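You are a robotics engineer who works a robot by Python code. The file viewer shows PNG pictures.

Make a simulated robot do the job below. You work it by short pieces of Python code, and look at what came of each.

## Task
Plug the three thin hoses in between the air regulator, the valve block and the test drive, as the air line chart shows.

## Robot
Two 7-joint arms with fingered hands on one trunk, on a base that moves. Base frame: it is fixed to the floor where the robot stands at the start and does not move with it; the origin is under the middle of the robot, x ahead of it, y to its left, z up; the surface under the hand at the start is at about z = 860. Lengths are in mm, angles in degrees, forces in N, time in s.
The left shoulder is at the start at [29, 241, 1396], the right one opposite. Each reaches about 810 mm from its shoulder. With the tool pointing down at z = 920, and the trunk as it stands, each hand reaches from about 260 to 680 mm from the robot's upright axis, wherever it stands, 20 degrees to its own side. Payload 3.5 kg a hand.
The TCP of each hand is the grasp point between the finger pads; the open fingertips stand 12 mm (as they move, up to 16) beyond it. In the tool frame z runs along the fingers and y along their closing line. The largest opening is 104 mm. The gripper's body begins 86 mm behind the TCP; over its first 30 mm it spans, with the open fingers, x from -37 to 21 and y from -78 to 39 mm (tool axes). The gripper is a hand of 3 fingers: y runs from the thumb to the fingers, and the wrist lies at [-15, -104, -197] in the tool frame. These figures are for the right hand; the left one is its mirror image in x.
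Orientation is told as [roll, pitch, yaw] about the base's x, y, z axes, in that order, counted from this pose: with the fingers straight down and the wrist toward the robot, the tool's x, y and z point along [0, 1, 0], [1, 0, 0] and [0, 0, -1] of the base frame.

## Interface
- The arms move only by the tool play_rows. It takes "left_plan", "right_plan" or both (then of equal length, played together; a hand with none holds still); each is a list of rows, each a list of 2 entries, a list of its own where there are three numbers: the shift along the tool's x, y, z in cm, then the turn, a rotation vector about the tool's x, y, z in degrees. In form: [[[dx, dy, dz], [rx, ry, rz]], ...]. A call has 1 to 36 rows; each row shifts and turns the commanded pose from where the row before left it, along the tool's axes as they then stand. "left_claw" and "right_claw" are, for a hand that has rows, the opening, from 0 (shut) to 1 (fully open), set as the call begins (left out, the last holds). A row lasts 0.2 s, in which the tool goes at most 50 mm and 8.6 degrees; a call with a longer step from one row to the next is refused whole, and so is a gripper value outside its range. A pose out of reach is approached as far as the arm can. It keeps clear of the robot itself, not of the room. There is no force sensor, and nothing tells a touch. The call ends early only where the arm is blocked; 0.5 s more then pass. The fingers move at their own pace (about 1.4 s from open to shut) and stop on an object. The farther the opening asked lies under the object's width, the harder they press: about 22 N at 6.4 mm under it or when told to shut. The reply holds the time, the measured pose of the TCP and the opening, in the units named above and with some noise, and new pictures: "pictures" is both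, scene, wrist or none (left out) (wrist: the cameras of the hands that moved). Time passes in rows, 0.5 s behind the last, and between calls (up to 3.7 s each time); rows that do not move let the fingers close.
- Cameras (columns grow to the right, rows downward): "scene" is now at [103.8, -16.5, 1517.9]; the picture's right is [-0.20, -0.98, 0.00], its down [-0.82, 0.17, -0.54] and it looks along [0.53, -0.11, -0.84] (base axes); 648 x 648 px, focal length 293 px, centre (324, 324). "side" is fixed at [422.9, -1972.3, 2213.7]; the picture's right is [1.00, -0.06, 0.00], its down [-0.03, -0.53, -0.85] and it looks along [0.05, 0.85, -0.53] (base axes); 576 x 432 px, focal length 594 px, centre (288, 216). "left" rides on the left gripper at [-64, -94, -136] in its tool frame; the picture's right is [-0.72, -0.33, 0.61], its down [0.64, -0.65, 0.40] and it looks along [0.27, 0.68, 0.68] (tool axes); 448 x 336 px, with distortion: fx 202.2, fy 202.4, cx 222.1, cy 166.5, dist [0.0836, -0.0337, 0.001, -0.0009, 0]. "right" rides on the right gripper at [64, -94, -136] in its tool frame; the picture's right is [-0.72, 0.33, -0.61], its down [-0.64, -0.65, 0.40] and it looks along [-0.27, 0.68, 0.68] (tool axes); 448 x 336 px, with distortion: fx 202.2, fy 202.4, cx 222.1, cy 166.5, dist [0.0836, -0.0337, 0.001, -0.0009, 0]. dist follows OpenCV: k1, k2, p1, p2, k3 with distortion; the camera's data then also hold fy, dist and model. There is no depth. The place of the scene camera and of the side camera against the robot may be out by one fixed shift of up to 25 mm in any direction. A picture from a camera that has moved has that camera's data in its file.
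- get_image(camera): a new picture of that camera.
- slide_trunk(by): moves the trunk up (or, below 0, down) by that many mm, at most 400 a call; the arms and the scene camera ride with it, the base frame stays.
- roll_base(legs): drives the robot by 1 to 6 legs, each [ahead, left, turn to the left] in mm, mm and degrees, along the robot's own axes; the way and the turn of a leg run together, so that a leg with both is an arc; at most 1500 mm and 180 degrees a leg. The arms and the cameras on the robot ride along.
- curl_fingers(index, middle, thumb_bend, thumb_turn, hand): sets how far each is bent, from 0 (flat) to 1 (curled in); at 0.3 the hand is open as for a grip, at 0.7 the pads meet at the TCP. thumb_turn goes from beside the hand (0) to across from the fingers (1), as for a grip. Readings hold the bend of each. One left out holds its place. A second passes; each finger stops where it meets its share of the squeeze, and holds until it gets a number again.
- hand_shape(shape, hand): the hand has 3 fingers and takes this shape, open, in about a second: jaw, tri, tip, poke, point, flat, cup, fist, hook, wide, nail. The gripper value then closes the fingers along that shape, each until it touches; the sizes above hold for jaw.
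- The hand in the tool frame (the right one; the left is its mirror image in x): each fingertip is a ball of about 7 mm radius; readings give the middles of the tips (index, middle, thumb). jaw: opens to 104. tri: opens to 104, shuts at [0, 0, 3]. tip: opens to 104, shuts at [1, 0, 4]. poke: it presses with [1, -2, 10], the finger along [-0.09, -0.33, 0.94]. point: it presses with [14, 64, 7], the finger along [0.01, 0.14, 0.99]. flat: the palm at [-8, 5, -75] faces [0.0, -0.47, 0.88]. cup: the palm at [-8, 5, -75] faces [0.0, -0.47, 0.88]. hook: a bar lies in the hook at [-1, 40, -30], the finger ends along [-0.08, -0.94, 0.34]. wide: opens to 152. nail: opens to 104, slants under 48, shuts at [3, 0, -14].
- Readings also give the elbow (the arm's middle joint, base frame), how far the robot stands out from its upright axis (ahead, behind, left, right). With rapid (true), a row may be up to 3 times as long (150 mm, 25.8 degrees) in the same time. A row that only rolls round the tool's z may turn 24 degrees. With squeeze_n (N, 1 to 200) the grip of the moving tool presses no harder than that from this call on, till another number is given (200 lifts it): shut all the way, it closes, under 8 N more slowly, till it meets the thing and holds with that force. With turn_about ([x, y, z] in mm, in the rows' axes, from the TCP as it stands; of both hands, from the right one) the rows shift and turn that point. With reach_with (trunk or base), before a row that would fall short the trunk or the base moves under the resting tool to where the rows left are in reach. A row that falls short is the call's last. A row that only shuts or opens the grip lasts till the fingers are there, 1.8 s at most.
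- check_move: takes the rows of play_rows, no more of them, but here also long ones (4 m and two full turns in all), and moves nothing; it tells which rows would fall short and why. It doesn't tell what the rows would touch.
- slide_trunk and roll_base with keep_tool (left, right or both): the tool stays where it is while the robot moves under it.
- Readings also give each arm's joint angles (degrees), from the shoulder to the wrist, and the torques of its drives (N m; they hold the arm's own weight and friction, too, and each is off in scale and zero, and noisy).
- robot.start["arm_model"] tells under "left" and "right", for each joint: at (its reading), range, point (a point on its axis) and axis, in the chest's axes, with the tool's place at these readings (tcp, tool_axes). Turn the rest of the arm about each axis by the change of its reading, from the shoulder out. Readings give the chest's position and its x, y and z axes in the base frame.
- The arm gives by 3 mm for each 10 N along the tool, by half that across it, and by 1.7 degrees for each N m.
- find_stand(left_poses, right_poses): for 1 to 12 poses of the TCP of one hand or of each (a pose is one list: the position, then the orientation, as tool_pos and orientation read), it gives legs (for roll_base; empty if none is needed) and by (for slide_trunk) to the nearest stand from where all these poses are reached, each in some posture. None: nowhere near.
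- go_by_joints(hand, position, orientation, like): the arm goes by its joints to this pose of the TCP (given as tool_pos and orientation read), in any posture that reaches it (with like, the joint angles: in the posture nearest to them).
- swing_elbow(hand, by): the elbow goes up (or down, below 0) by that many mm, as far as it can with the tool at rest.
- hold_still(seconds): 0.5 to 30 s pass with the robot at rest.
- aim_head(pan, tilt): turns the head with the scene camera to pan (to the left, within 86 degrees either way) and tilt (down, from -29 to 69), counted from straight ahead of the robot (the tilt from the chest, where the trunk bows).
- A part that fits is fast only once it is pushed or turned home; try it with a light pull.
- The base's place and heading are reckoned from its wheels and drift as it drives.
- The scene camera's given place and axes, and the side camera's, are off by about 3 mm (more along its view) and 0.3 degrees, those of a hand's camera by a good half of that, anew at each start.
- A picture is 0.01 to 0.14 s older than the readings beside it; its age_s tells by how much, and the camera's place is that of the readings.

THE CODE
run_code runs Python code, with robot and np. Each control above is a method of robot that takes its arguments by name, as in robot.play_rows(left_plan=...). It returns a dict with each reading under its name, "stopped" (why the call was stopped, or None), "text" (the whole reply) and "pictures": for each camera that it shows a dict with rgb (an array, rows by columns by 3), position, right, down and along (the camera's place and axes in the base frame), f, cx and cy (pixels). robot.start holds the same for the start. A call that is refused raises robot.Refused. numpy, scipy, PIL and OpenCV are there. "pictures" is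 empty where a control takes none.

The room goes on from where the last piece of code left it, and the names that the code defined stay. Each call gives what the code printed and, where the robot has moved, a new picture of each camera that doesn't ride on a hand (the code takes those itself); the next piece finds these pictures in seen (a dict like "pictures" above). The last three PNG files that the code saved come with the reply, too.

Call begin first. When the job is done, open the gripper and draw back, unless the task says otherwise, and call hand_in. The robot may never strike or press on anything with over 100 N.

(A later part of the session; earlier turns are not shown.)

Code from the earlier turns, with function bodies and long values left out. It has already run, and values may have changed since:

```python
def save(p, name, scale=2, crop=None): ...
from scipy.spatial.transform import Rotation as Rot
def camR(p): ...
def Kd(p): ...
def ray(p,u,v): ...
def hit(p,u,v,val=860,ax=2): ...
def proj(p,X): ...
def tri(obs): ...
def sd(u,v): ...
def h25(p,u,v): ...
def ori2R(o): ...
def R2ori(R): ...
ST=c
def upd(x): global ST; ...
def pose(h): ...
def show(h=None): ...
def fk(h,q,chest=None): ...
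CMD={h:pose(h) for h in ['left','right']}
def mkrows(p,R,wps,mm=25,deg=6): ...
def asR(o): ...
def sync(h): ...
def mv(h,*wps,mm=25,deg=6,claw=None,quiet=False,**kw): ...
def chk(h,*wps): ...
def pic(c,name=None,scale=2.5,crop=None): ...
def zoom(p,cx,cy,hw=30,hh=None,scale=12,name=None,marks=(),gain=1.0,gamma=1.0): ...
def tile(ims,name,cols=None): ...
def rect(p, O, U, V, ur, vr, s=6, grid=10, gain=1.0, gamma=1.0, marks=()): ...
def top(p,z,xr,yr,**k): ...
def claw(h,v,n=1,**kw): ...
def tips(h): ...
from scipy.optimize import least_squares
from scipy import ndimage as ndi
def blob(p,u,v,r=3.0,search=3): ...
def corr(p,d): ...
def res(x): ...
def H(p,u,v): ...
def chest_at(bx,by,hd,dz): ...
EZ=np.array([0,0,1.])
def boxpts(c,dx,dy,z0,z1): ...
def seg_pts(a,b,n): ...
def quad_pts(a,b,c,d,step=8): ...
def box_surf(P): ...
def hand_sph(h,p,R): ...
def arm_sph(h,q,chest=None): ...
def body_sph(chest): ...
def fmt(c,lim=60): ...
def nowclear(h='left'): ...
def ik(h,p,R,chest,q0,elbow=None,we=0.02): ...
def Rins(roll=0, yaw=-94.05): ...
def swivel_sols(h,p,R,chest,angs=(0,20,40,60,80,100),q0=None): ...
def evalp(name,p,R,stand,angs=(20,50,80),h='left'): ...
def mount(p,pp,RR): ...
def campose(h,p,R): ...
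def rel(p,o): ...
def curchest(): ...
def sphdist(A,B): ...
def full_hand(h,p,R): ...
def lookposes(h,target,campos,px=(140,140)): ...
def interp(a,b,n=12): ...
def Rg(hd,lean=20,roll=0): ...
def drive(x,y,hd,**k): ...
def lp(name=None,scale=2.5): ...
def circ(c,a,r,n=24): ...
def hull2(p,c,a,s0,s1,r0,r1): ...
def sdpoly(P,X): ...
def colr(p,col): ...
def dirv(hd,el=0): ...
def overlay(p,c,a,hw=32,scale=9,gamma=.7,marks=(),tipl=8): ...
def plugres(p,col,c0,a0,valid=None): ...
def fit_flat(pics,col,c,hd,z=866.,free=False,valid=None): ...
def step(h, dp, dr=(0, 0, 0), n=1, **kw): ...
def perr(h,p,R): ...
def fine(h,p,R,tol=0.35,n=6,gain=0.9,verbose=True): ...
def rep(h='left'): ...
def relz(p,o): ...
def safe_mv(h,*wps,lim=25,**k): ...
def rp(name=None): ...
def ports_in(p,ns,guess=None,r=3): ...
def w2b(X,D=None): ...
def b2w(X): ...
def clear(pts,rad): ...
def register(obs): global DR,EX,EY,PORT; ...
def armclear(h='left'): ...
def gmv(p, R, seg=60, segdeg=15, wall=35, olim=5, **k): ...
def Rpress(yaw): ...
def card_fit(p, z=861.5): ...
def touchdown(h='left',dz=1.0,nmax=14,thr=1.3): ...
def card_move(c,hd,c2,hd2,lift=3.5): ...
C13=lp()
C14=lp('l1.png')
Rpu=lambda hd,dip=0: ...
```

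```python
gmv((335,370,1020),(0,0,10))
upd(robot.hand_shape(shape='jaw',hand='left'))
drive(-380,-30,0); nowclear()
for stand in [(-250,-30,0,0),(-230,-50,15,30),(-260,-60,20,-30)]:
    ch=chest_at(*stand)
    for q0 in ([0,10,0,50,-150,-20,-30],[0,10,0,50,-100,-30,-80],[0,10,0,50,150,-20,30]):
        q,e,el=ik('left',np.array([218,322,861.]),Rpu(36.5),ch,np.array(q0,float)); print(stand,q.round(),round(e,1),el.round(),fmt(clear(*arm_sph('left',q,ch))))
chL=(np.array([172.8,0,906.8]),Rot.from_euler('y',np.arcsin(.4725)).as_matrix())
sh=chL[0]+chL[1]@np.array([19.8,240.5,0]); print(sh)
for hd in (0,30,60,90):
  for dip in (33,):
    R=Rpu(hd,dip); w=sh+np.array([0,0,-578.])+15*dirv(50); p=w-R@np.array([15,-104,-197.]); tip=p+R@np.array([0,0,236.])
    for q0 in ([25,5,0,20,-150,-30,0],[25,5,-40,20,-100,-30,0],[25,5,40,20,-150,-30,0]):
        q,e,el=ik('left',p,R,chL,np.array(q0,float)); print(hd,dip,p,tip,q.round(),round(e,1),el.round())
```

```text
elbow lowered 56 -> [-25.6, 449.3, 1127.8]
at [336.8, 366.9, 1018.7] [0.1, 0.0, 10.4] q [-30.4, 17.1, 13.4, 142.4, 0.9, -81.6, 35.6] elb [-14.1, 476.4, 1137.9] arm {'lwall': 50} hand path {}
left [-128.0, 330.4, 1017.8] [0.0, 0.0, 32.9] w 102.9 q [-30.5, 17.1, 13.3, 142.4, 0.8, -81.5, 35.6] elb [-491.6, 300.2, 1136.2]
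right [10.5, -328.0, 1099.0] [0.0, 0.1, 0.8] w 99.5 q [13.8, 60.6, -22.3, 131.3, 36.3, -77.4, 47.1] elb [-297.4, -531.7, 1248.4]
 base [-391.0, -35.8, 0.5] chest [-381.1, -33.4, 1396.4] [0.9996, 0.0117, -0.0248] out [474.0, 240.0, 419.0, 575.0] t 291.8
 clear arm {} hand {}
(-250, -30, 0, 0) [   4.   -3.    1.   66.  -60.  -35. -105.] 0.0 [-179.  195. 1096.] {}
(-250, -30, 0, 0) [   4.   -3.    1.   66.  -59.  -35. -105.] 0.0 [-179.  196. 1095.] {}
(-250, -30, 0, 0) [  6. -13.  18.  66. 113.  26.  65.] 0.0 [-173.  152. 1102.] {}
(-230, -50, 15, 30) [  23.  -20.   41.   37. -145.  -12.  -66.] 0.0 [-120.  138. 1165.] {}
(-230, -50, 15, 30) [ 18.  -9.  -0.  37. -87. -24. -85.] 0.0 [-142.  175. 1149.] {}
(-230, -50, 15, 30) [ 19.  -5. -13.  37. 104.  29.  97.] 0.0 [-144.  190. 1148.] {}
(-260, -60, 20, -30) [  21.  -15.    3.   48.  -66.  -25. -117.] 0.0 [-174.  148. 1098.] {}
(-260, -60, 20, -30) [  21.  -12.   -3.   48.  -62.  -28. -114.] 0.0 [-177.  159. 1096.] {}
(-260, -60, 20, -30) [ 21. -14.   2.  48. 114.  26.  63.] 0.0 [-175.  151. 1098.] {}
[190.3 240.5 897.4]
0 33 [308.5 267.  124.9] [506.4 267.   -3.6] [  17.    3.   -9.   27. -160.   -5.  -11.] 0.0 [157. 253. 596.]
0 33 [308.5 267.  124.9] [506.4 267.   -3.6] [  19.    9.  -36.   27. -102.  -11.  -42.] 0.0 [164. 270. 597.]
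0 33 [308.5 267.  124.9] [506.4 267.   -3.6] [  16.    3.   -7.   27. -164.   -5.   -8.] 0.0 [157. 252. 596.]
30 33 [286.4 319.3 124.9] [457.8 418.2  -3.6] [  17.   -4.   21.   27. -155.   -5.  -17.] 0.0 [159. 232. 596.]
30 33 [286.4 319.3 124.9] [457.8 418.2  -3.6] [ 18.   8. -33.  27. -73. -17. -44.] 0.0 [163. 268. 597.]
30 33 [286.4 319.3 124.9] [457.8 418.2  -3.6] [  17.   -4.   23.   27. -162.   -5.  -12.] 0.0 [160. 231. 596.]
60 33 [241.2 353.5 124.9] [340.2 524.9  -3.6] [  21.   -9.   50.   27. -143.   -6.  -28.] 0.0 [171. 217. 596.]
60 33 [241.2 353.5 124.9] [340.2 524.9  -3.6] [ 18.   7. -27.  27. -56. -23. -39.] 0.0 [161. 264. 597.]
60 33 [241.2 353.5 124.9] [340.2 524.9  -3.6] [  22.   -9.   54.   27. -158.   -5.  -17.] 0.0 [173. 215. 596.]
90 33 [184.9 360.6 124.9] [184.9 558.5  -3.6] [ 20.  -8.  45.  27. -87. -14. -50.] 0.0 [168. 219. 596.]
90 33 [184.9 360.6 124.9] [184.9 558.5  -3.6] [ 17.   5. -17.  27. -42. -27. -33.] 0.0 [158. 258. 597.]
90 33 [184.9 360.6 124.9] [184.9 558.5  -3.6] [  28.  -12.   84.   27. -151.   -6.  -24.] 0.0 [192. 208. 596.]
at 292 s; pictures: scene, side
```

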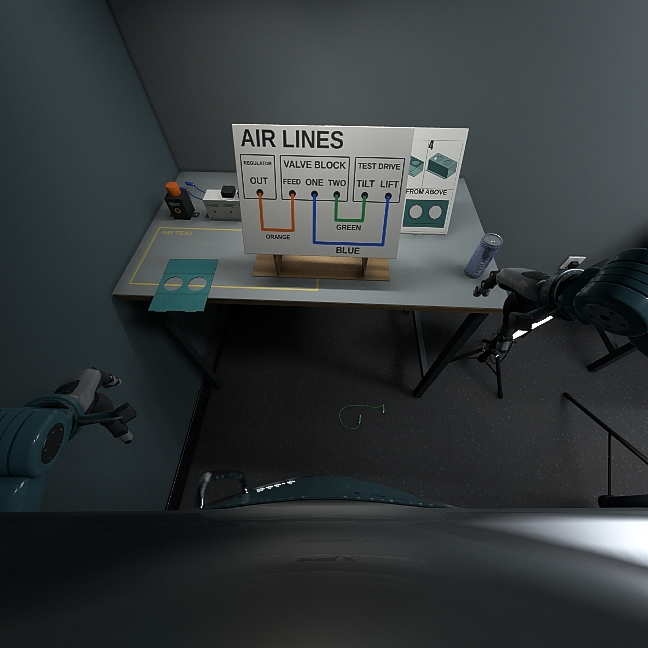

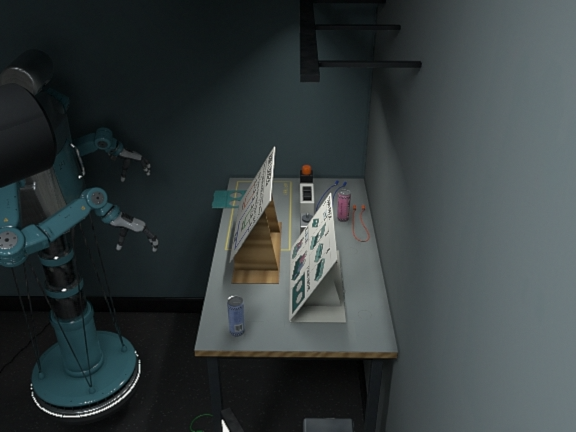

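```python
def gbj(h,p,R,like):
    x=upd(robot.go_by_joints(hand=h,position=[float(v) for v in p],orientation=[float(v) for v in R2ori(R)],like=[float(v) for v in like])); sync(h); show(h); return x
claw('left',0.3)
p,R=rel((400,380,860),Rpu(45,10))
print(R2ori(R), ik('left',p,R,curchest(),np.array([4,5,1,66,-60,-35,-105.])))
gbj('left',p,R,[4,5,1,66,-60,-35,-100]); nowclear()
safe_mv('right',relz((380,-380,1100),(0,-20,-10)))
upd(robot.slide_trunk(by=-250)); show()
upd(robot.slide_trunk(by=ST['trunk travel left (down, up)'][0])); sync('left');sync('right'); show()
```

```text
[   0.    80.  -134.5] (array([  -5.2,   -0.6,    0.9,   82.5,  -39.3,  -49.1, -117. ]), np.float64(0.002670504658971767), array([-370.2,  204.7, 1092.9]))
left [4.9, 348.7, 861.0] [-0.2, 79.9, -134.8] w 31.5 q [-2.3, 16.0, -20.2, 82.4, -30.3, -59.6, -98.9] elb [-356.1, 281.4, 1101.3]
 base [-391.3, -36.0, 0.5] chest [-380.7, -33.3, 1396.6] [0.9996, 0.0118, -0.0253] out [474.0, 240.0, 395.0, 575.0] t 297.3
 clear arm {} hand {}
path: other arm 460 {}
err [0.4 0.4 0.4] [ 0.4 -0.1 -0.1]
right [-7.6, -412.3, 1103.0] [0.4, -20.0, -9.7] w 99.5 q [-38.0, 67.6, 13.3, 137.2, 5.6, -52.9, 69.8] elb [-402.0, -555.3, 1293.3]
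 base [-391.3, -36.0, 0.5] chest [-380.7, -33.3, 1396.9] [0.9996, 0.0119, -0.0254] out [445.0, 240.0, 395.0, 598.0] t 298.6
left [6.2, 347.2, 611.5] [0.8, 79.9, -133.5] w 31.5 q [0.2, 25.1, -29.2, 91.5, -28.9, -64.7, -87.9] elb [-334.7, 325.3, 865.5]
right [-6.2, -412.6, 843.5] [-0.4, -18.0, -9.6] w 99.5 q [-33.5, 42.4, 23.4, 143.4, 14.1, -54.0, 40.4] elb [-431.0, -485.6, 975.3]
 base [-391.3, -36.0, 0.5] chest [-326.2, -31.7, 1149.7] [0.984, 0.0117, -0.1777] out [448.0, 240.0, 430.0, 528.0] t 302.2
left [6.0, 348.3, 369.8] [0.8, 79.8, -133.6] w 31.5 q [1.6, 31.1, -30.6, 104.2, -36.3, -67.1, -78.0] elb [-303.2, 350.2, 648.5]
right [-8.9, -412.2, 522.3] [-3.4, -0.6, -9.2] w 99.5 q [-30.6, 36.7, 24.7, 143.9, 17.4, -55.8, 32.7] elb [-384.4, -464.5, 753.3]
 base [-391.3, -36.0, 0.5] chest [-221.0, -31.5, 906.2] [0.8813, 0.0104, -0.4725] out [452.0, 240.0, 459.0, 504.0] t 305.8
at 306 s; pictures: scene, side
```

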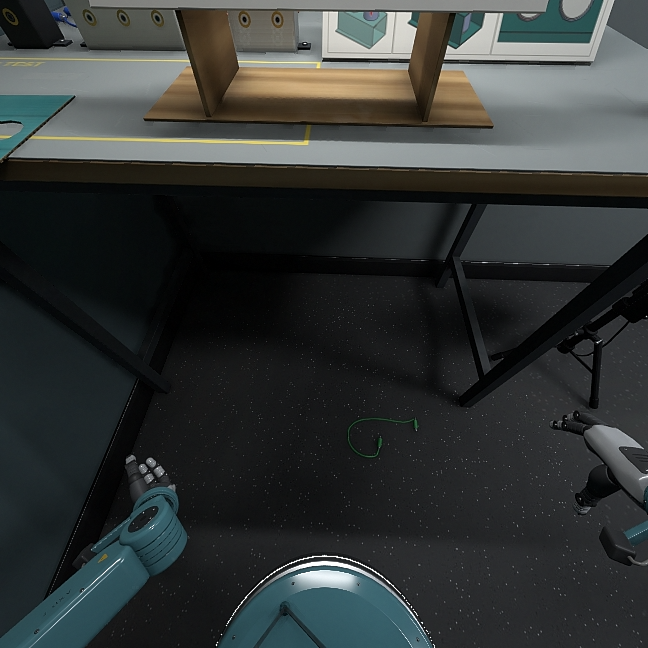

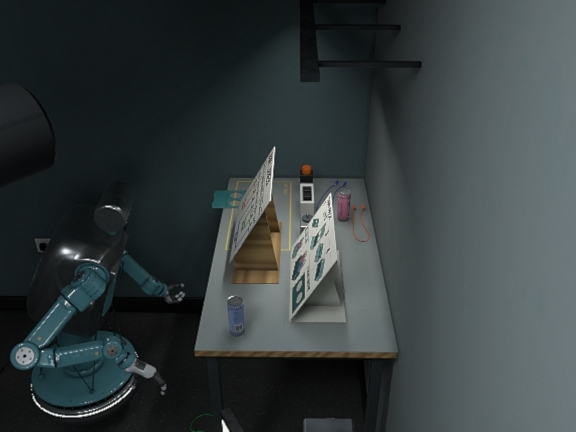

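```python
def shoulder(h='left'): return fk(h,ST[h+'_joint angles'])[2][1]
def floorpose(hd,dip,ext=575,out=20):
    R=Rpu(hd,dip); s=shoulder(); o=out*dirv(ST['robot x, y, heading'][2]+50)
    w=s+o-EZ*np.sqrt(ext**2-out**2); return w-R@np.array([15,-104,-197.]),R
print(shoulder())
p,R=floorpose(50,33,520,50); chk('left',(p,R)); mv('left',(p,R),mm=20)
for ext in (560,572,577,580,582):
    p,R=floorpose(50,33,ext,20); x=mv('left',(p,R),mm=8,quiet=True); print(ext,p,ST['left_tool_pos'],ST['left_joint angles'],ST['chest position'],np.linalg.norm(fk('left',ST['left_joint angles'])[2][5]-shoulder()))
F2=lp('l1.png')
```

```text
[-206.4  209.2  896.8]
every row is in reach
left fingertips at the last pose, as now bent (base frame): [[-127.0, 338.0, 163.0], [-114.0, 327.0, 163.0], [-107.0, 353.0, 203.0]]
err [-0.9  0.7 -0.2] [ 0.5 -0.2 -0. ]
left [-117.2, 341.3, 184.5] [-0.2, 57.5, -130.2] w 31.5 q [6.6, 23.3, -34.9, 64.3, -26.2, -36.4, -68.2] elb [-289.4, 315.0, 627.9]
 base [-391.3, -36.0, 0.5] chest [-220.9, -31.5, 906.2] [0.8812, 0.0104, -0.4726] out [452.0, 240.0, 418.0, 504.0] t 308.6
560 [-135.3  317.4  142.7] [-136.6, 319.0, 143.5] [12.6, 13.4, -34.1, 42.3, -43.7, -27.4, -54.3] [-221.0, -31.5, 906.2] 561.7660517887978
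572 [-135.4  317.4  130.7] [-137.7, 319.2, 130.5] [16.4, 10.4, -34.4, 32.3, -52.4, -23.8, -45.3] [-221.0, -31.5, 906.2] 573.1731239711421
577 [-135.4  317.4  125.7] [-136.0, 318.6, 124.9] [19.1, 8.8, -35.5, 25.9, -58.6, -22.0, -37.9] [-221.0, -31.5, 906.2] 578.1922405296453
580 [-135.4  317.4  122.7] [-137.1, 318.6, 121.9] [22.2, 7.0, -38.1, 18.5, -65.6, -20.6, -28.0] [-220.9, -31.6, 906.1] 581.7565539541681
582 [-135.3  317.3  120.6] [-137.4, 317.0, 120.8] [23.5, 6.4, -40.7, 15.8, -67.0, -20.4, -24.0] [-220.8, -31.5, 905.7] 582.4870928622165
at 313 s; pictures: scene, side, l1.png
```

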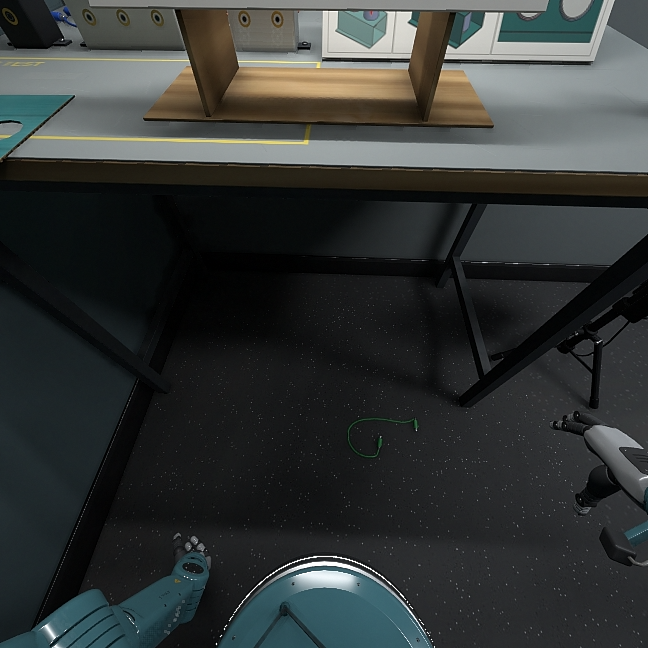

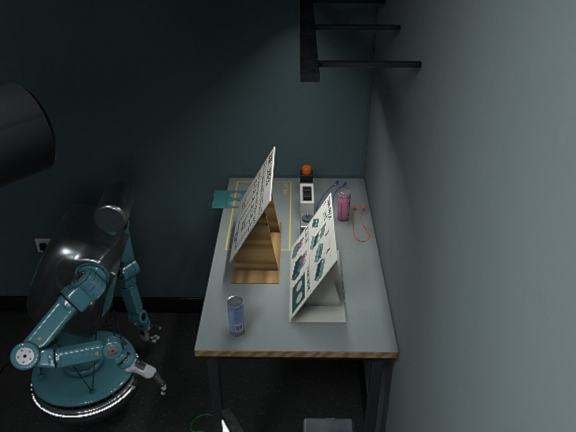

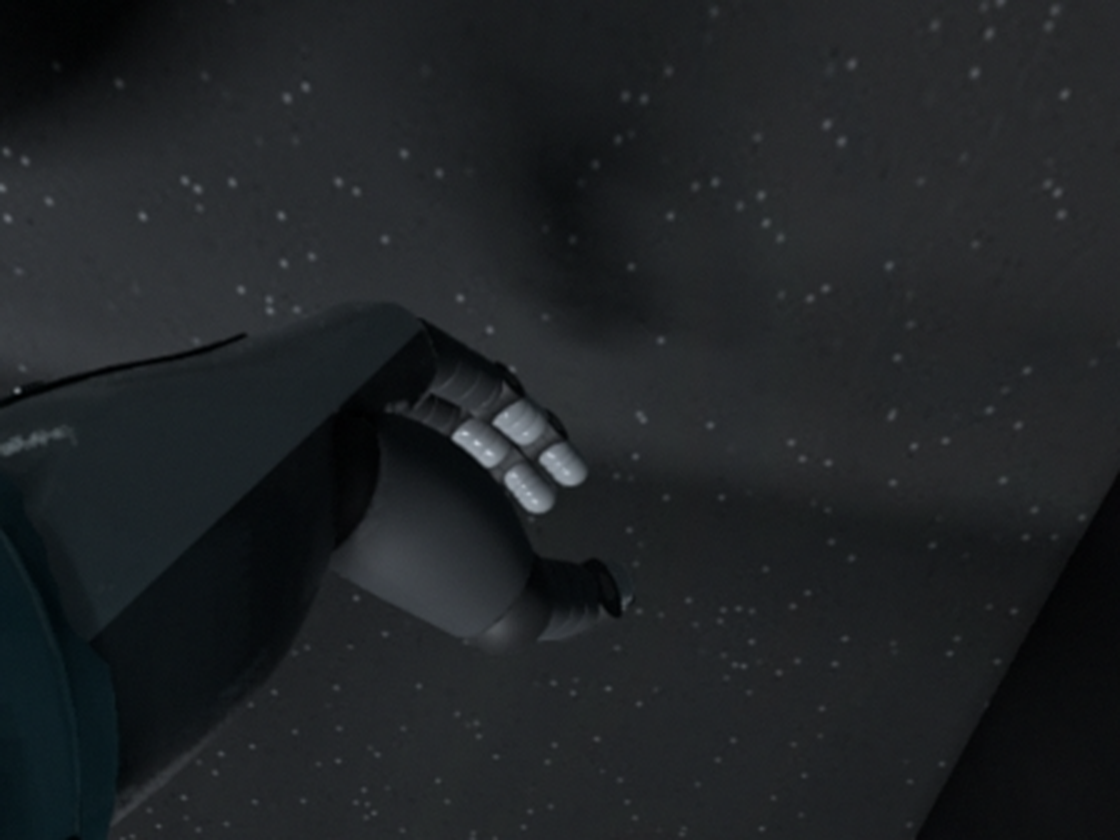

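```python
p,R=floorpose(50,33,520,50); mv('left',(p,R),rel((400,380,370),Rpu(45,10)),mm=20)
upd(robot.slide_trunk(by=250)); upd(robot.slide_trunk(by=240)); sync('left');sync('right')
safe_mv('right',relz((380,-330,1100),(0,0,0)))
mv('left',rel((385,300,861),Rpu(36.5)),mm=20); nowclear()
drive(-250,-30,0); nowclear()
C15=lp('l1.png'); top(C15,861,(150,430),(240,520),s=4,grid=20,gamma=.8).save('t.png')
```

```text
err [-0.3 -0.3 -0.5] [ 0.2  0.2 -0.1]
left [5.1, 347.2, 369.5] [-1.4, 80.0, -136.0] w 31.5 q [-2.4, 23.7, -22.1, 104.1, -39.6, -61.8, -85.8] elb [-324.3, 320.5, 642.5]
 base [-391.3, -36.0, 0.5] chest [-220.9, -31.5, 906.0] [0.8811, 0.0104, -0.4727] out [452.0, 240.0, 422.0, 504.0] t 317.0
path: other arm 484 {}
err [-1.   1.1  2.1] [-0.1 -0.3  0.1]
right [-9.3, -361.6, 1101.3] [-0.1, -0.3, 0.6] w 99.5 q [-1.7, 38.5, 7.6, 133.8, 33.6, -89.7, 20.8] elb [-340.1, -464.9, 1157.0]
 base [-391.3, -36.0, 0.5] chest [-381.8, -33.9, 1393.3] [0.9996, 0.0118, -0.0264] out [453.0, 240.0, 441.0, 505.0] t 325.5
err [-0.4  0.2  0.4] [0.1 0.  0.2]
left [-9.3, 267.5, 861.4] [-98.8, 89.9, 118.4] w 31.5 q [2.0, 20.5, -47.4, 80.6, -42.5, -68.0, -76.4] elb [-344.1, 294.8, 1104.4]
 base [-391.3, -36.0, 0.5] chest [-382.0, -34.2, 1393.3] [0.9996, 0.0118, -0.0263] out [453.0, 240.0, 403.0, 505.0] t 326.9
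 clear arm {} hand {}
left [138.1, 269.6, 859.9] [-46.8, 89.9, 169.9] w 31.5 q [2.0, 20.5, -47.4, 80.7, -42.4, -68.0, -76.4] elb [-196.9, 302.0, 1104.6]
right [133.0, -358.3, 1100.1] [-0.1, -0.2, 0.2] w 99.5 q [-1.7, 38.5, 7.7, 133.7, 33.7, -89.6, 20.8] elb [-198.3, -461.0, 1154.6]
 base [-246.8, -25.5, 0.1] chest [-236.6, -26.4, 1393.7] [0.9996, 0.0058, -0.0265] out [454.0, 240.0, 403.0, 505.0] t 328.9
 clear arm {} hand {}
at 329 s; pictures: scene, side, l1.png, t.png
```

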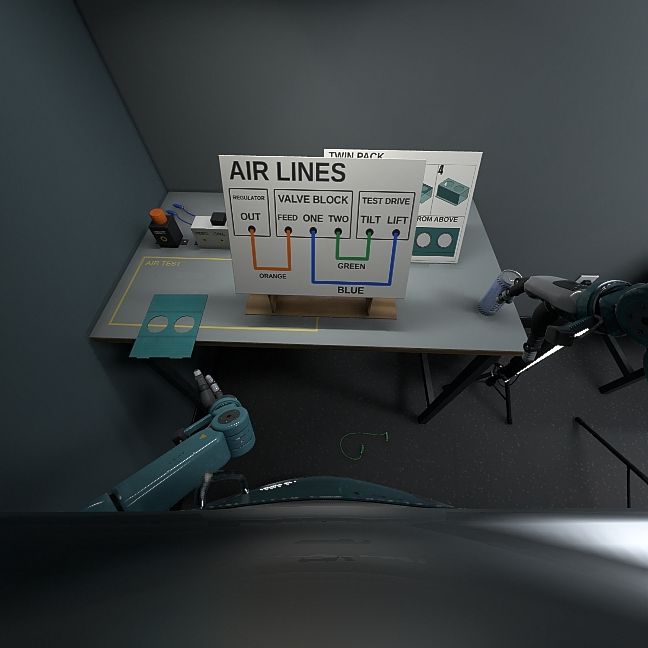

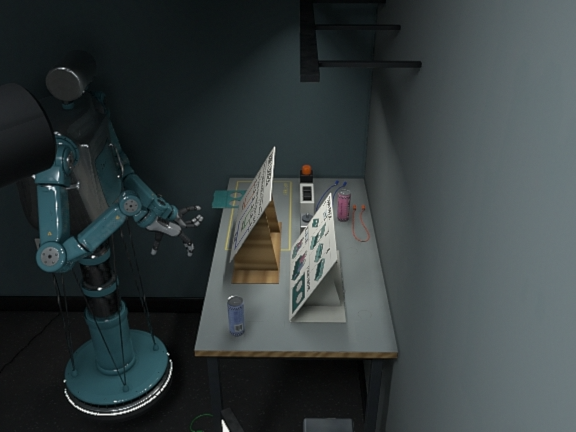

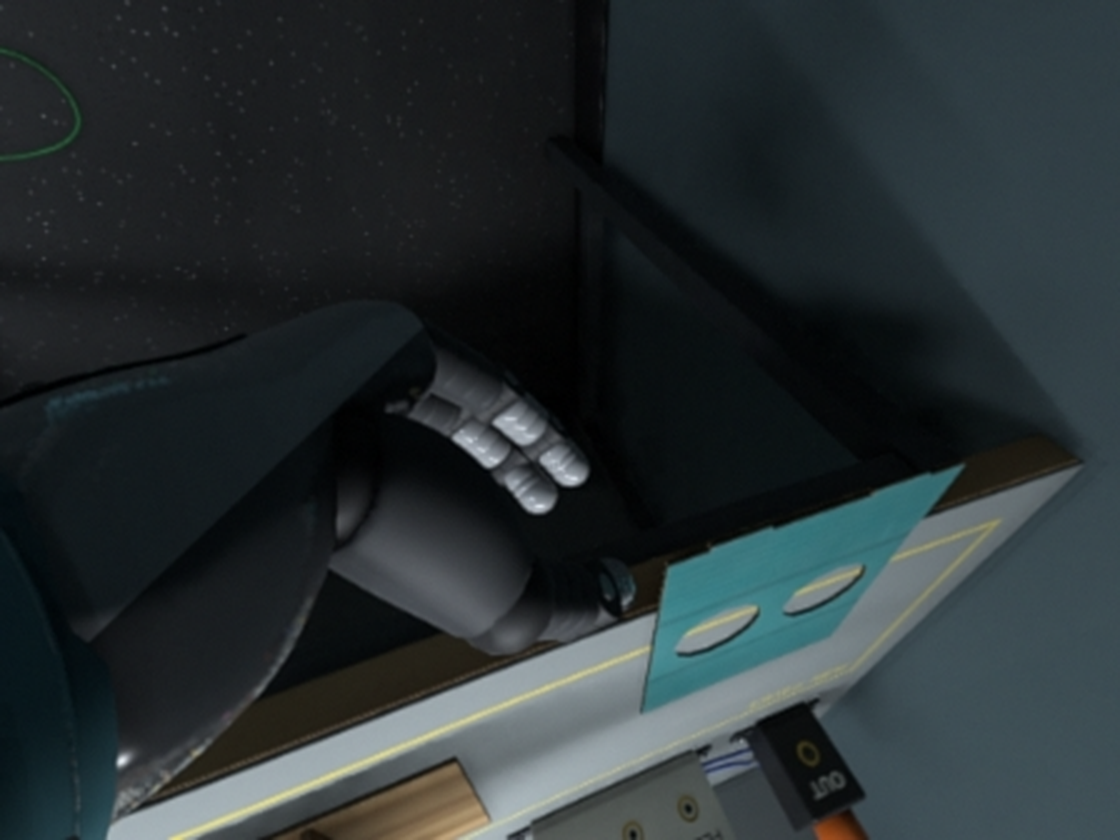

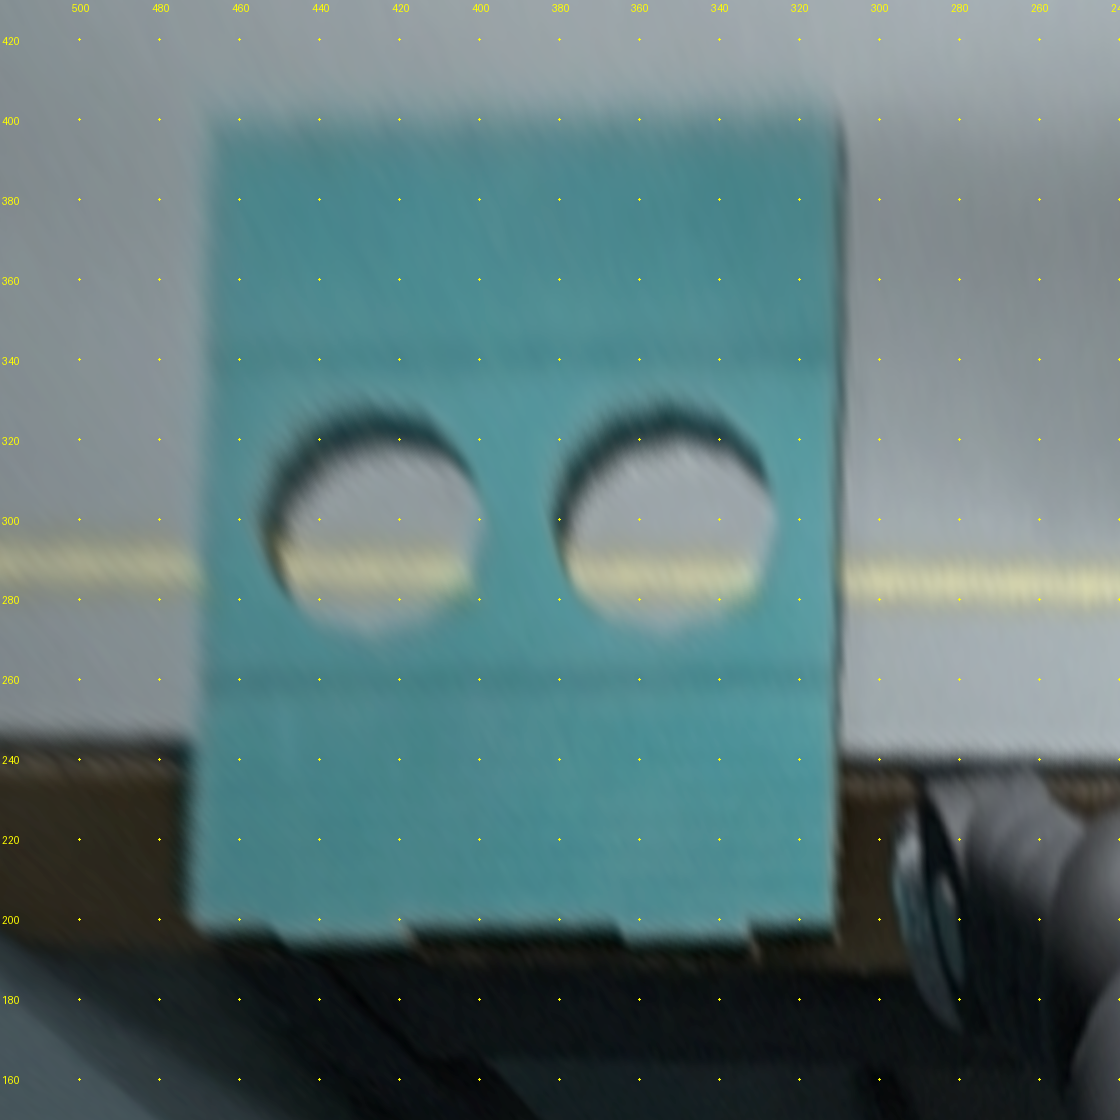

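```python
Rk=Rpu(36.8); pk=np.array([212.5,325,861.])
mv('left',(pk-35*dirv(36.8),Rk),mm=10); fine('left',pk-35*dirv(36.8),Rk,n=2,verbose=False)
C16=lp()
print(tri([(C15,667/2.5-.3,566/2.5-.3),(C16,*proj(C16,(198,311,862)))]))
tile([zoom(C16,260,205,45,scale=8,gamma=.7,marks=[proj(C16,(198,311,862))]),zoom(C15,280,228,45,scale=8,gamma=.7,marks=[proj(C15,(198,311,862))])],'t.png')
```

```text
err [-1.4  1.1  1.2] [ 0.   0.1 -0. ]
left [183.1, 305.1, 862.2] [-58.1, 89.9, 158.7] w 31.5 q [7.8, 21.8, -45.1, 74.7, -37.7, -62.1, -78.6] elb [-168.9, 304.8, 1110.0]
 base [-246.7, -25.5, 0.1] chest [-236.7, -26.4, 1393.7] [0.9996, 0.0058, -0.0263] out [453.0, 240.0, 411.0, 505.0] t 331.2
(array([199.6, 311.6, 860.8]), [0.3, 0.3])
at 332 s; pictures: scene, side, t.png
```

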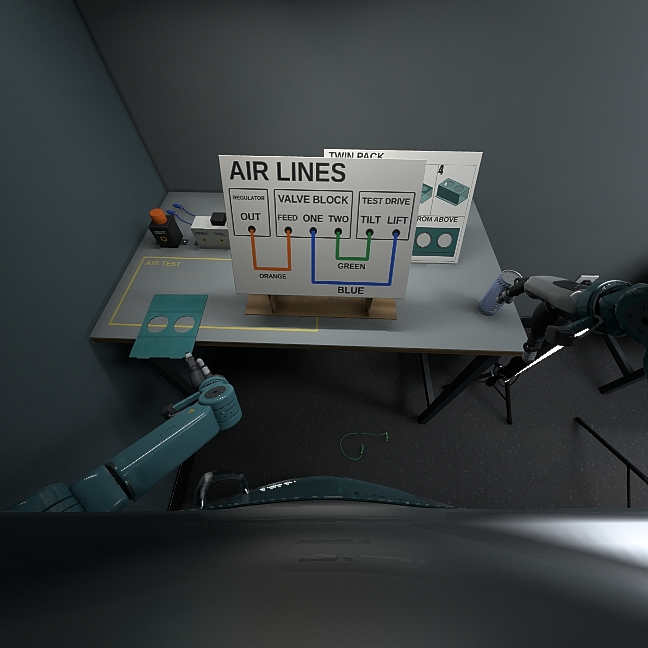

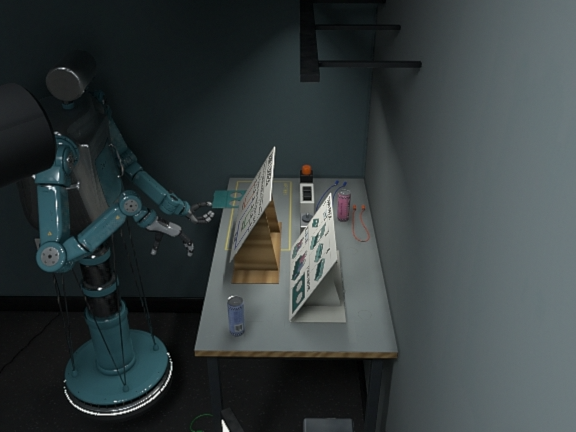

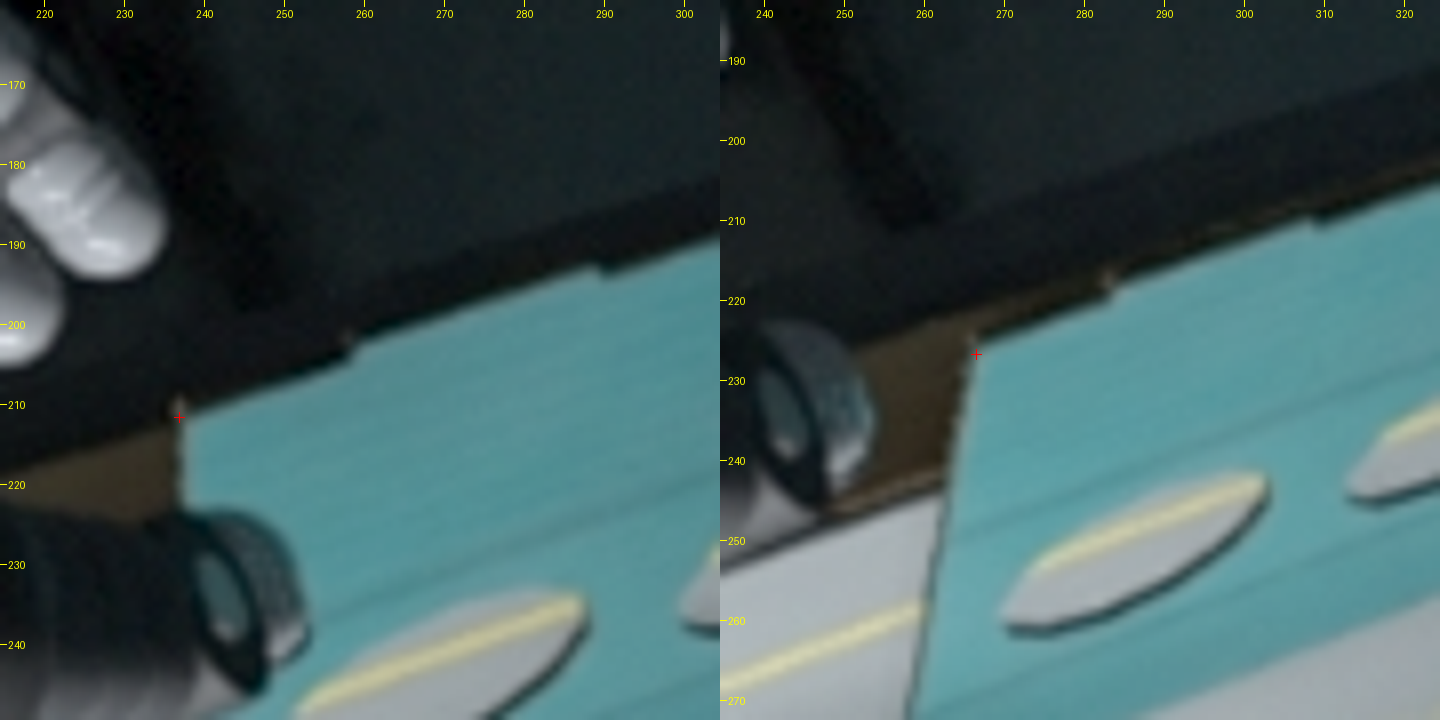

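```python
pk=np.array([213.5,325.5,860.8])
mv('left',(pk,Rk),mm=8,quiet=True); fine('left',pk,Rk,n=2,verbose=False); rep()
C17=lp()
claw('left',0.0,squeeze_n=25); rep(); tips('left')
C18=lp()
mv('left',(CMD['left'][0]+[0,0,15],Rpu(36.8,-4)),mm=5,deg=1.5,quiet=True); rep()
C19=lp('l1.png')
tile([zoom(p,260,215,70,scale=4,gamma=.7) for p in (C17,C18,C19)],'t.png')
```

```text
p [212.9, 325.1, 860.8] cmd-p [ 2.5 -1.  -0.7] o [-46.7, 89.9, 169.9] tq [6.16, 2.6, 1.72, 4.2, -0.6, -0.21, -0.06] tips [-5.6, 22.9, 4.4] [0.5, -24.3, 3.2] w 31.5
  p [212.7, 324.4, 861.2] cmd-p [ 2.7 -0.3 -1.1] o [-42.8, 89.9, 174.0] tq [6.5, 2.25, 1.59, 4.05, -0.56, -0.15, -0.07] tips [-8.0, 3.2, 3.9] [0.2, -8.9, 3.1] w 0.0
left jaw 0.0 [0.7, 0.71, 0.69, 1.0] [[-8.0, 3.2, 3.9], [10.5, 4.6, 3.8], [0.2, -8.9, 3.1]]
  p [213.3, 324.1, 875.3] cmd-p [ 2.1 -0.  -0.2] o [-178.6, 86.2, 38.2] tq [6.75, 1.86, 1.46, 4.35, -0.73, -0.3, -0.1] tips [-4.9, 5.1, 3.8] [0.6, -7.6, 3.5] w 0.0
at 337 s; pictures: scene, side, l1.png, t.png
```

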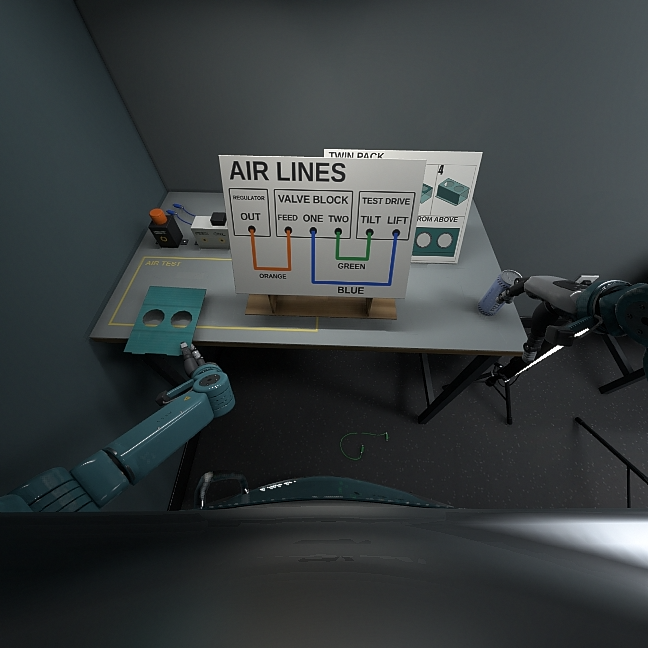

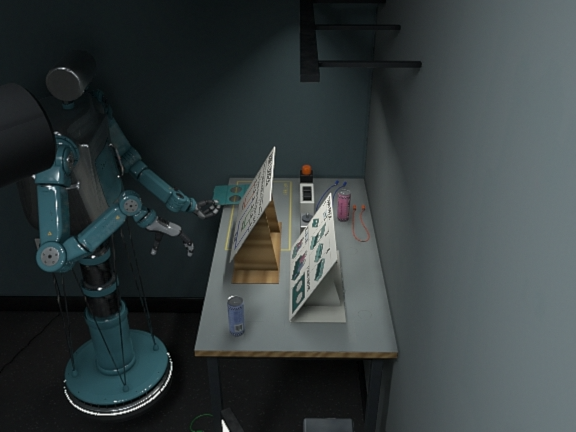

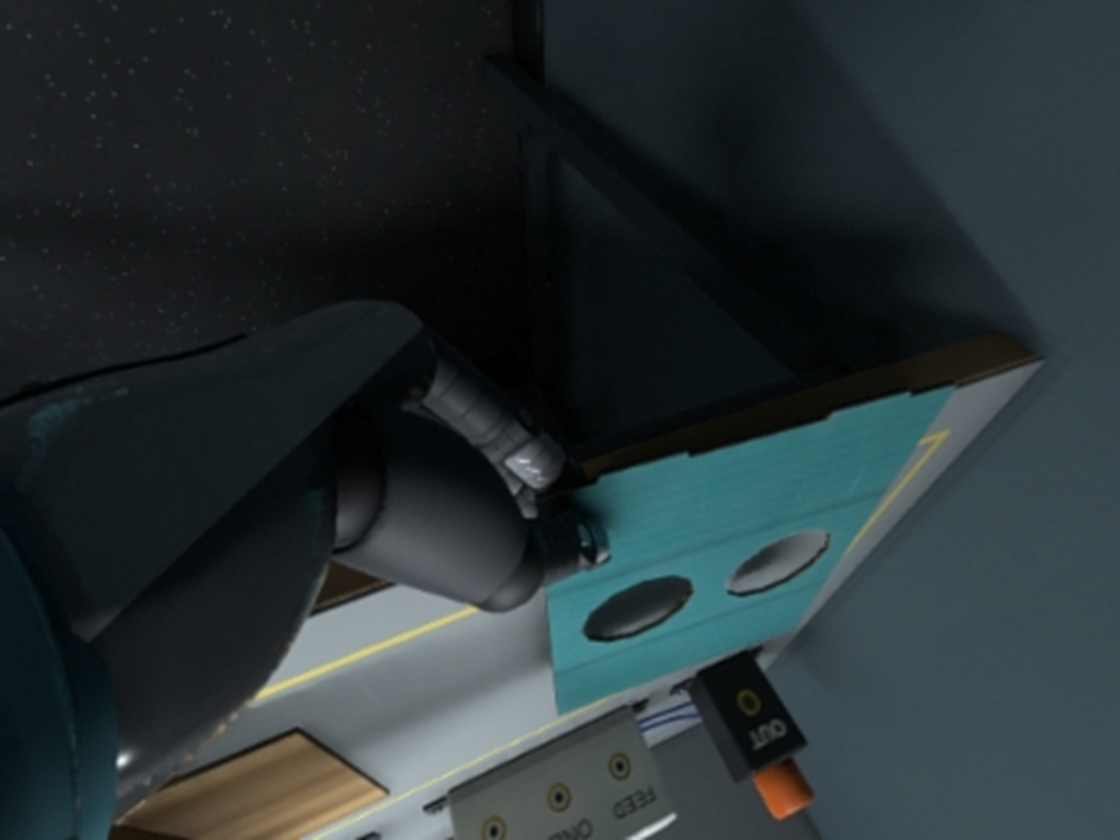

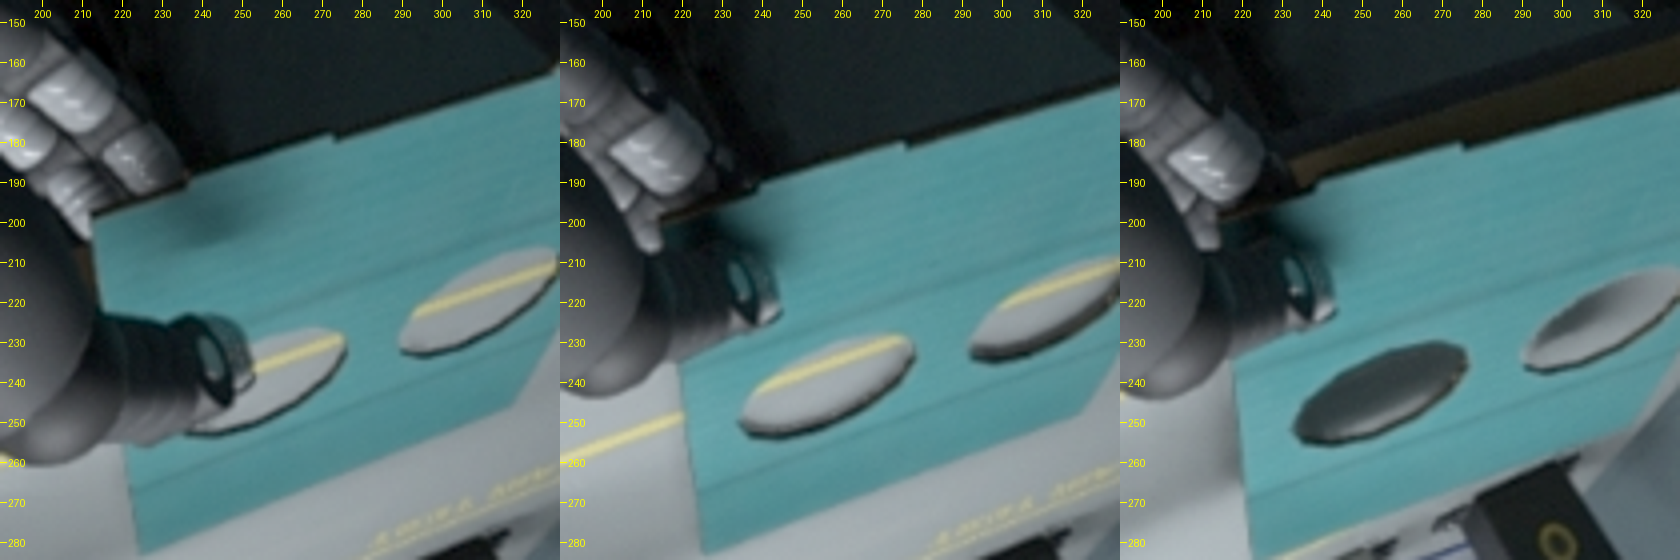

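```python
CU,CV=102.3,78.7
def card_pts():
    P=[];N=[]
    for t in np.linspace(-.9,.9,19):
        P+= [(CU,t*CV,0),(t*CU,CV,0),(t*CU,-CV,0)];N+=[(1,0,0),(0,1,0),(0,-1,0)]
    for t in np.linspace(-.25,.25,6): P.append((-CU,t*CV,0));N.append((-1,0,0))
    for s_ in(-1,1):
        for a in np.linspace(0,2*np.pi,24,endpoint=False):
            P.append((27.7*np.cos(a),36.3*s_+27.7*np.sin(a),0));N.append((-np.cos(a),-np.sin(a),0))
    return np.array(P,float),np.array(N,float)
CP,CN=card_pts()
def teal(p):
    a=p['rgb'].astype(float); return ((a[...,1]+a[...,2])/2-a[...,0])
def card_track(p,T,wins=(7,4,2.5,2)):
    # T=(centre,R) of the card's top face in the base frame; edge-based refinement
    C=teal(p); c,R=T
    for w in wins:
        uv=proj(p,c+CP@R.T); n=proj(p,c+(CP+CN)@R.T)-uv
        tg=proj(p,c+(CP+np.cross([0,0,1],CN))@R.T)-uv; nn=np.c_[tg[:,1],-tg[:,0]]; nn/=np.linalg.norm(nn,axis=1)[:,None]; nn*=np.sign((nn*n).sum(1))[:,None]
        ss=np.arange(-w-1,w+1.01,.25); Q=uv[:,None]+ss[None,:,None]*nn[:,None]
        V=ndi.map_coordinates(C,[Q[...,1],Q[...,0]],order=1,cval=0); G=-ndi.gaussian_filter1d(V,2.5,axis=1,order=1)
        k=G.argmax(1); g=G.max(1); ok=(g>0.3*np.percentile(g,70))&(k>1)&(k<len(ss)-2)&(uv[:,0]>3)&(uv[:,0]<444)&(uv[:,1]>3)&(uv[:,1]<332)
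        tgt=uv+ss[k][:,None]*nn
        f=lambda x:((proj(p,c+x[:3]+CP[ok]@(R@Rot.from_rotvec(x[3:]/100).as_matrix()).T)-tgt[ok])*nn[ok]).sum(1)
        s=least_squares(f,np.zeros(6),loss='cauchy',f_scale=.7); c=c+s.x[:3]; R=R@Rot.from_rotvec(s.x[3:]/100).as_matrix()
    return (c,R),int(ok.sum()),float(np.median(np.abs(s.fun)))
def to_tool(T,tp): return tp[1].T@(T[0]-tp[0]),tp[1].T@T[1]
def from_tool(T,tp): return tp[0]+tp[1]@T[0],tp[1]@T[1]
T0=(np.array([301,390,862.]),Rot.from_euler('z',-0.8,degrees=True).as_matrix())
T,n_,r_=card_track(C17,T0); print(T[0],Rot.from_matrix(T[1]).as_euler('xyz',degrees=True),n_,r_)
CT=to_tool(T,C17['tool'])
def card_now(p=None,say=True):
    global CT
    p=p or lp(); T,n_,r_=card_track(p,from_tool(CT,p['tool'])); CT=to_tool(T,p['tool'])
    near=CT[0]+CT[1]@[-CU,-CV,0]; far=CT[0]+CT[1]@[CU,CV,0]
    if say: print('t',ST['clock'],'near',near,'far',far,'tip world',T[0]+T[1]@[CU,CV,0],'normal',np.round(T[1][:,2],2),n_,round(r_,2))
    return p,T
card_now(C18);card_now(C19)
mv('left',((240,320,880),Rpu(30,-3)),mm=8,deg=2,quiet=True)
for i in range(3):
    upd(robot.hold_still(seconds=10)); p,T=card_now()
zoom(p,280,225,100,80,scale=5,marks=proj(p,T[0]+CP@T[1].T),name='t.png');
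```

```text
[296.4 387.8 863.1] [-0.1  0.6 -0.2] 97 0.04200748385784728
t 337.2 near [ -0.1  -4.6 -23.6] far [ -2.9  -4.3 234.5] tip world [398.7 467.2 865.2] normal [ 0. -0.  1.] 106 0.19
t 337.2 near [ -2.7  -6.3 -24.7] far [  0.3  -8.2 233.4] tip world [399.6 463.  899. ] normal [-0.1 -0.1  1. ] 107 0.23
t 348.4 near [ -1.7  -4.2 -24.9] far [ -1.7  -6.7 233.2] tip world [435.1 437.8 897.5] normal [-0.1 -0.   1. ] 107 0.24
t 358.4 near [ -2.9  -3.6 -24.1] far [  2.8  -3.6 233.9] tip world [436.7 436.7 893. ] normal [-0.1 -0.   1. ] 107 0.25
t 368.4 near [ -2.1  -4.2 -24.9] far [ -1.9  -3.2 233.3] tip world [434.2 439.7 893. ] normal [-0. -0.  1.] 107 0.25
at 368 s; pictures: scene, side, t.png
```

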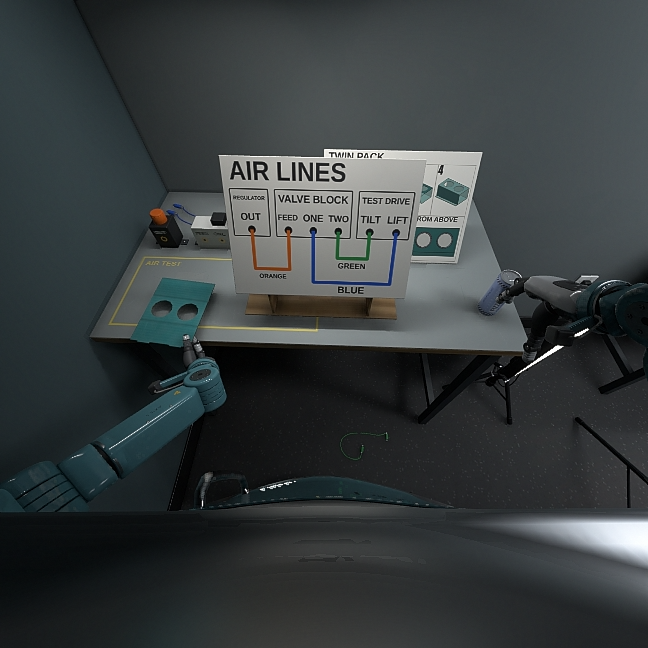

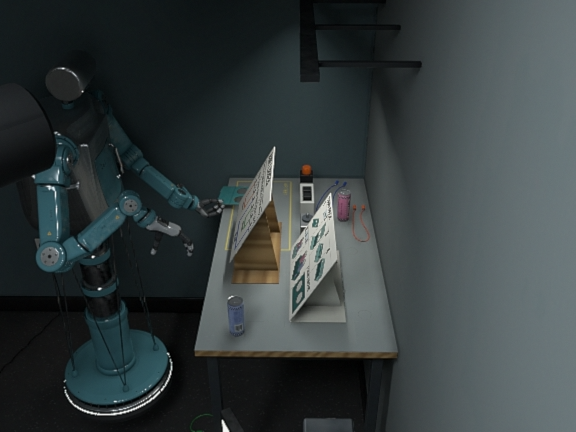

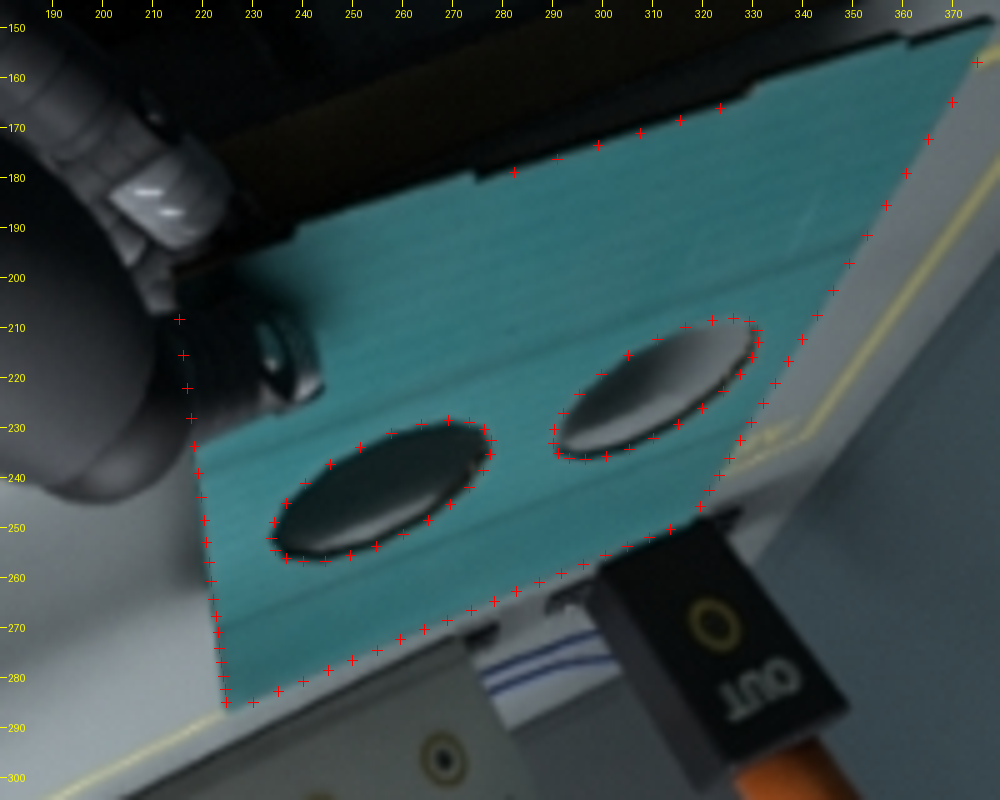

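```python
mv('left',((250,320,960),Rpu(30,10)),((290,330,1020),Rpu(25,35)),mm=12,deg=3); nowclear()
card_now()
for i in range(4):
    upd(robot.hold_still(seconds=10)); p,T=card_now()
for i in range(5):
    upd(robot.hold_still(seconds=0.5)); p,T=card_now()
tips('left')
zoom(p,280,225,100,80,scale=5,marks=proj(p,T[0]+CP@T[1].T),name='t.png');
```

```text
err [-2.1  2.1 -1. ] [-0.2 -0.1  0.4]
left [287.9, 332.1, 1019.0] [0.3, 55.0, -154.4] w 0.0 q [35.6, 36.0, -34.9, 87.6, 32.9, -87.3, -129.5] elb [-56.3, 375.6, 1197.0]
 base [-246.7, -25.5, 0.1] chest [-235.9, -26.8, 1393.6] [0.9996, 0.0058, -0.0262] out [554.0, 240.0, 481.0, 505.0] t 372.0
 clear arm {} hand {}
t 372.0 near [  0.3  -3.7 -26.5] far [ -9.3 -21.  230.8] tip world [465.8 426.3 903.8] normal [0.5 0.1 0.8] 106 0.24
t 382.0 near [ -1.2  -4.5 -26.1] far [ -3.7 -18.5 231.6] tip world [467.9 420.8 901.4] normal [0.5 0.2 0.8] 107 0.25
t 392.0 near [ -1.1  -3.6 -26. ] far [ -1.4 -17.4 231.8] tip world [468.4 418.4 900.4] normal [0.5 0.2 0.8] 107 0.24
t 402.0 near [ -1.2  -3.6 -26.1] far [ -0.9 -17.6 231.7] tip world [468.7 418.  900.6] normal [0.5 0.2 0.8] 107 0.25
t 412.0 near [ -1.8  -3.6 -25.9] far [ -2.7 -17.9 231.9] tip world [468.2 419.7 900.7] normal [0.5 0.2 0.8] 107 0.24
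t 412.5 near [ -1.3  -3.5 -26. ] far [ -5.4 -17.8 231.8] tip world [466.9 422.1 900.6] normal [0.5 0.2 0.8] 107 0.25
t 413.0 near [ -1.7  -3.8 -26.1] far [ -5.4 -17.8 231.6] tip world [466.8 422.  900.7] normal [0.5 0.2 0.8] 107 0.25
t 413.5 near [ -1.5  -3.6 -26.1] far [ -5.3 -17.8 231.7] tip world [466.9 422.  900.7] normal [0.5 0.2 0.8] 107 0.24
t 414.1 near [ -1.3  -3.6 -26.1] far [ -5.4 -17.8 231.7] tip world [466.9 422.1 900.7] normal [0.5 0.2 0.8] 107 0.25
t 414.6 near [ -1.4  -3.5 -26.1] far [ -5.4 -17.8 231.6] tip world [466.8 422.1 900.8] normal [0.5 0.2 0.8] 107 0.25
left jaw 0.0 [0.7, 0.71, 0.7, 1.0] [[-7.4, 3.5, 3.7], [9.3, 5.1, 3.8], [-1.6, -8.2, 3.1]]
at 415 s; pictures: scene, side, t.png
```

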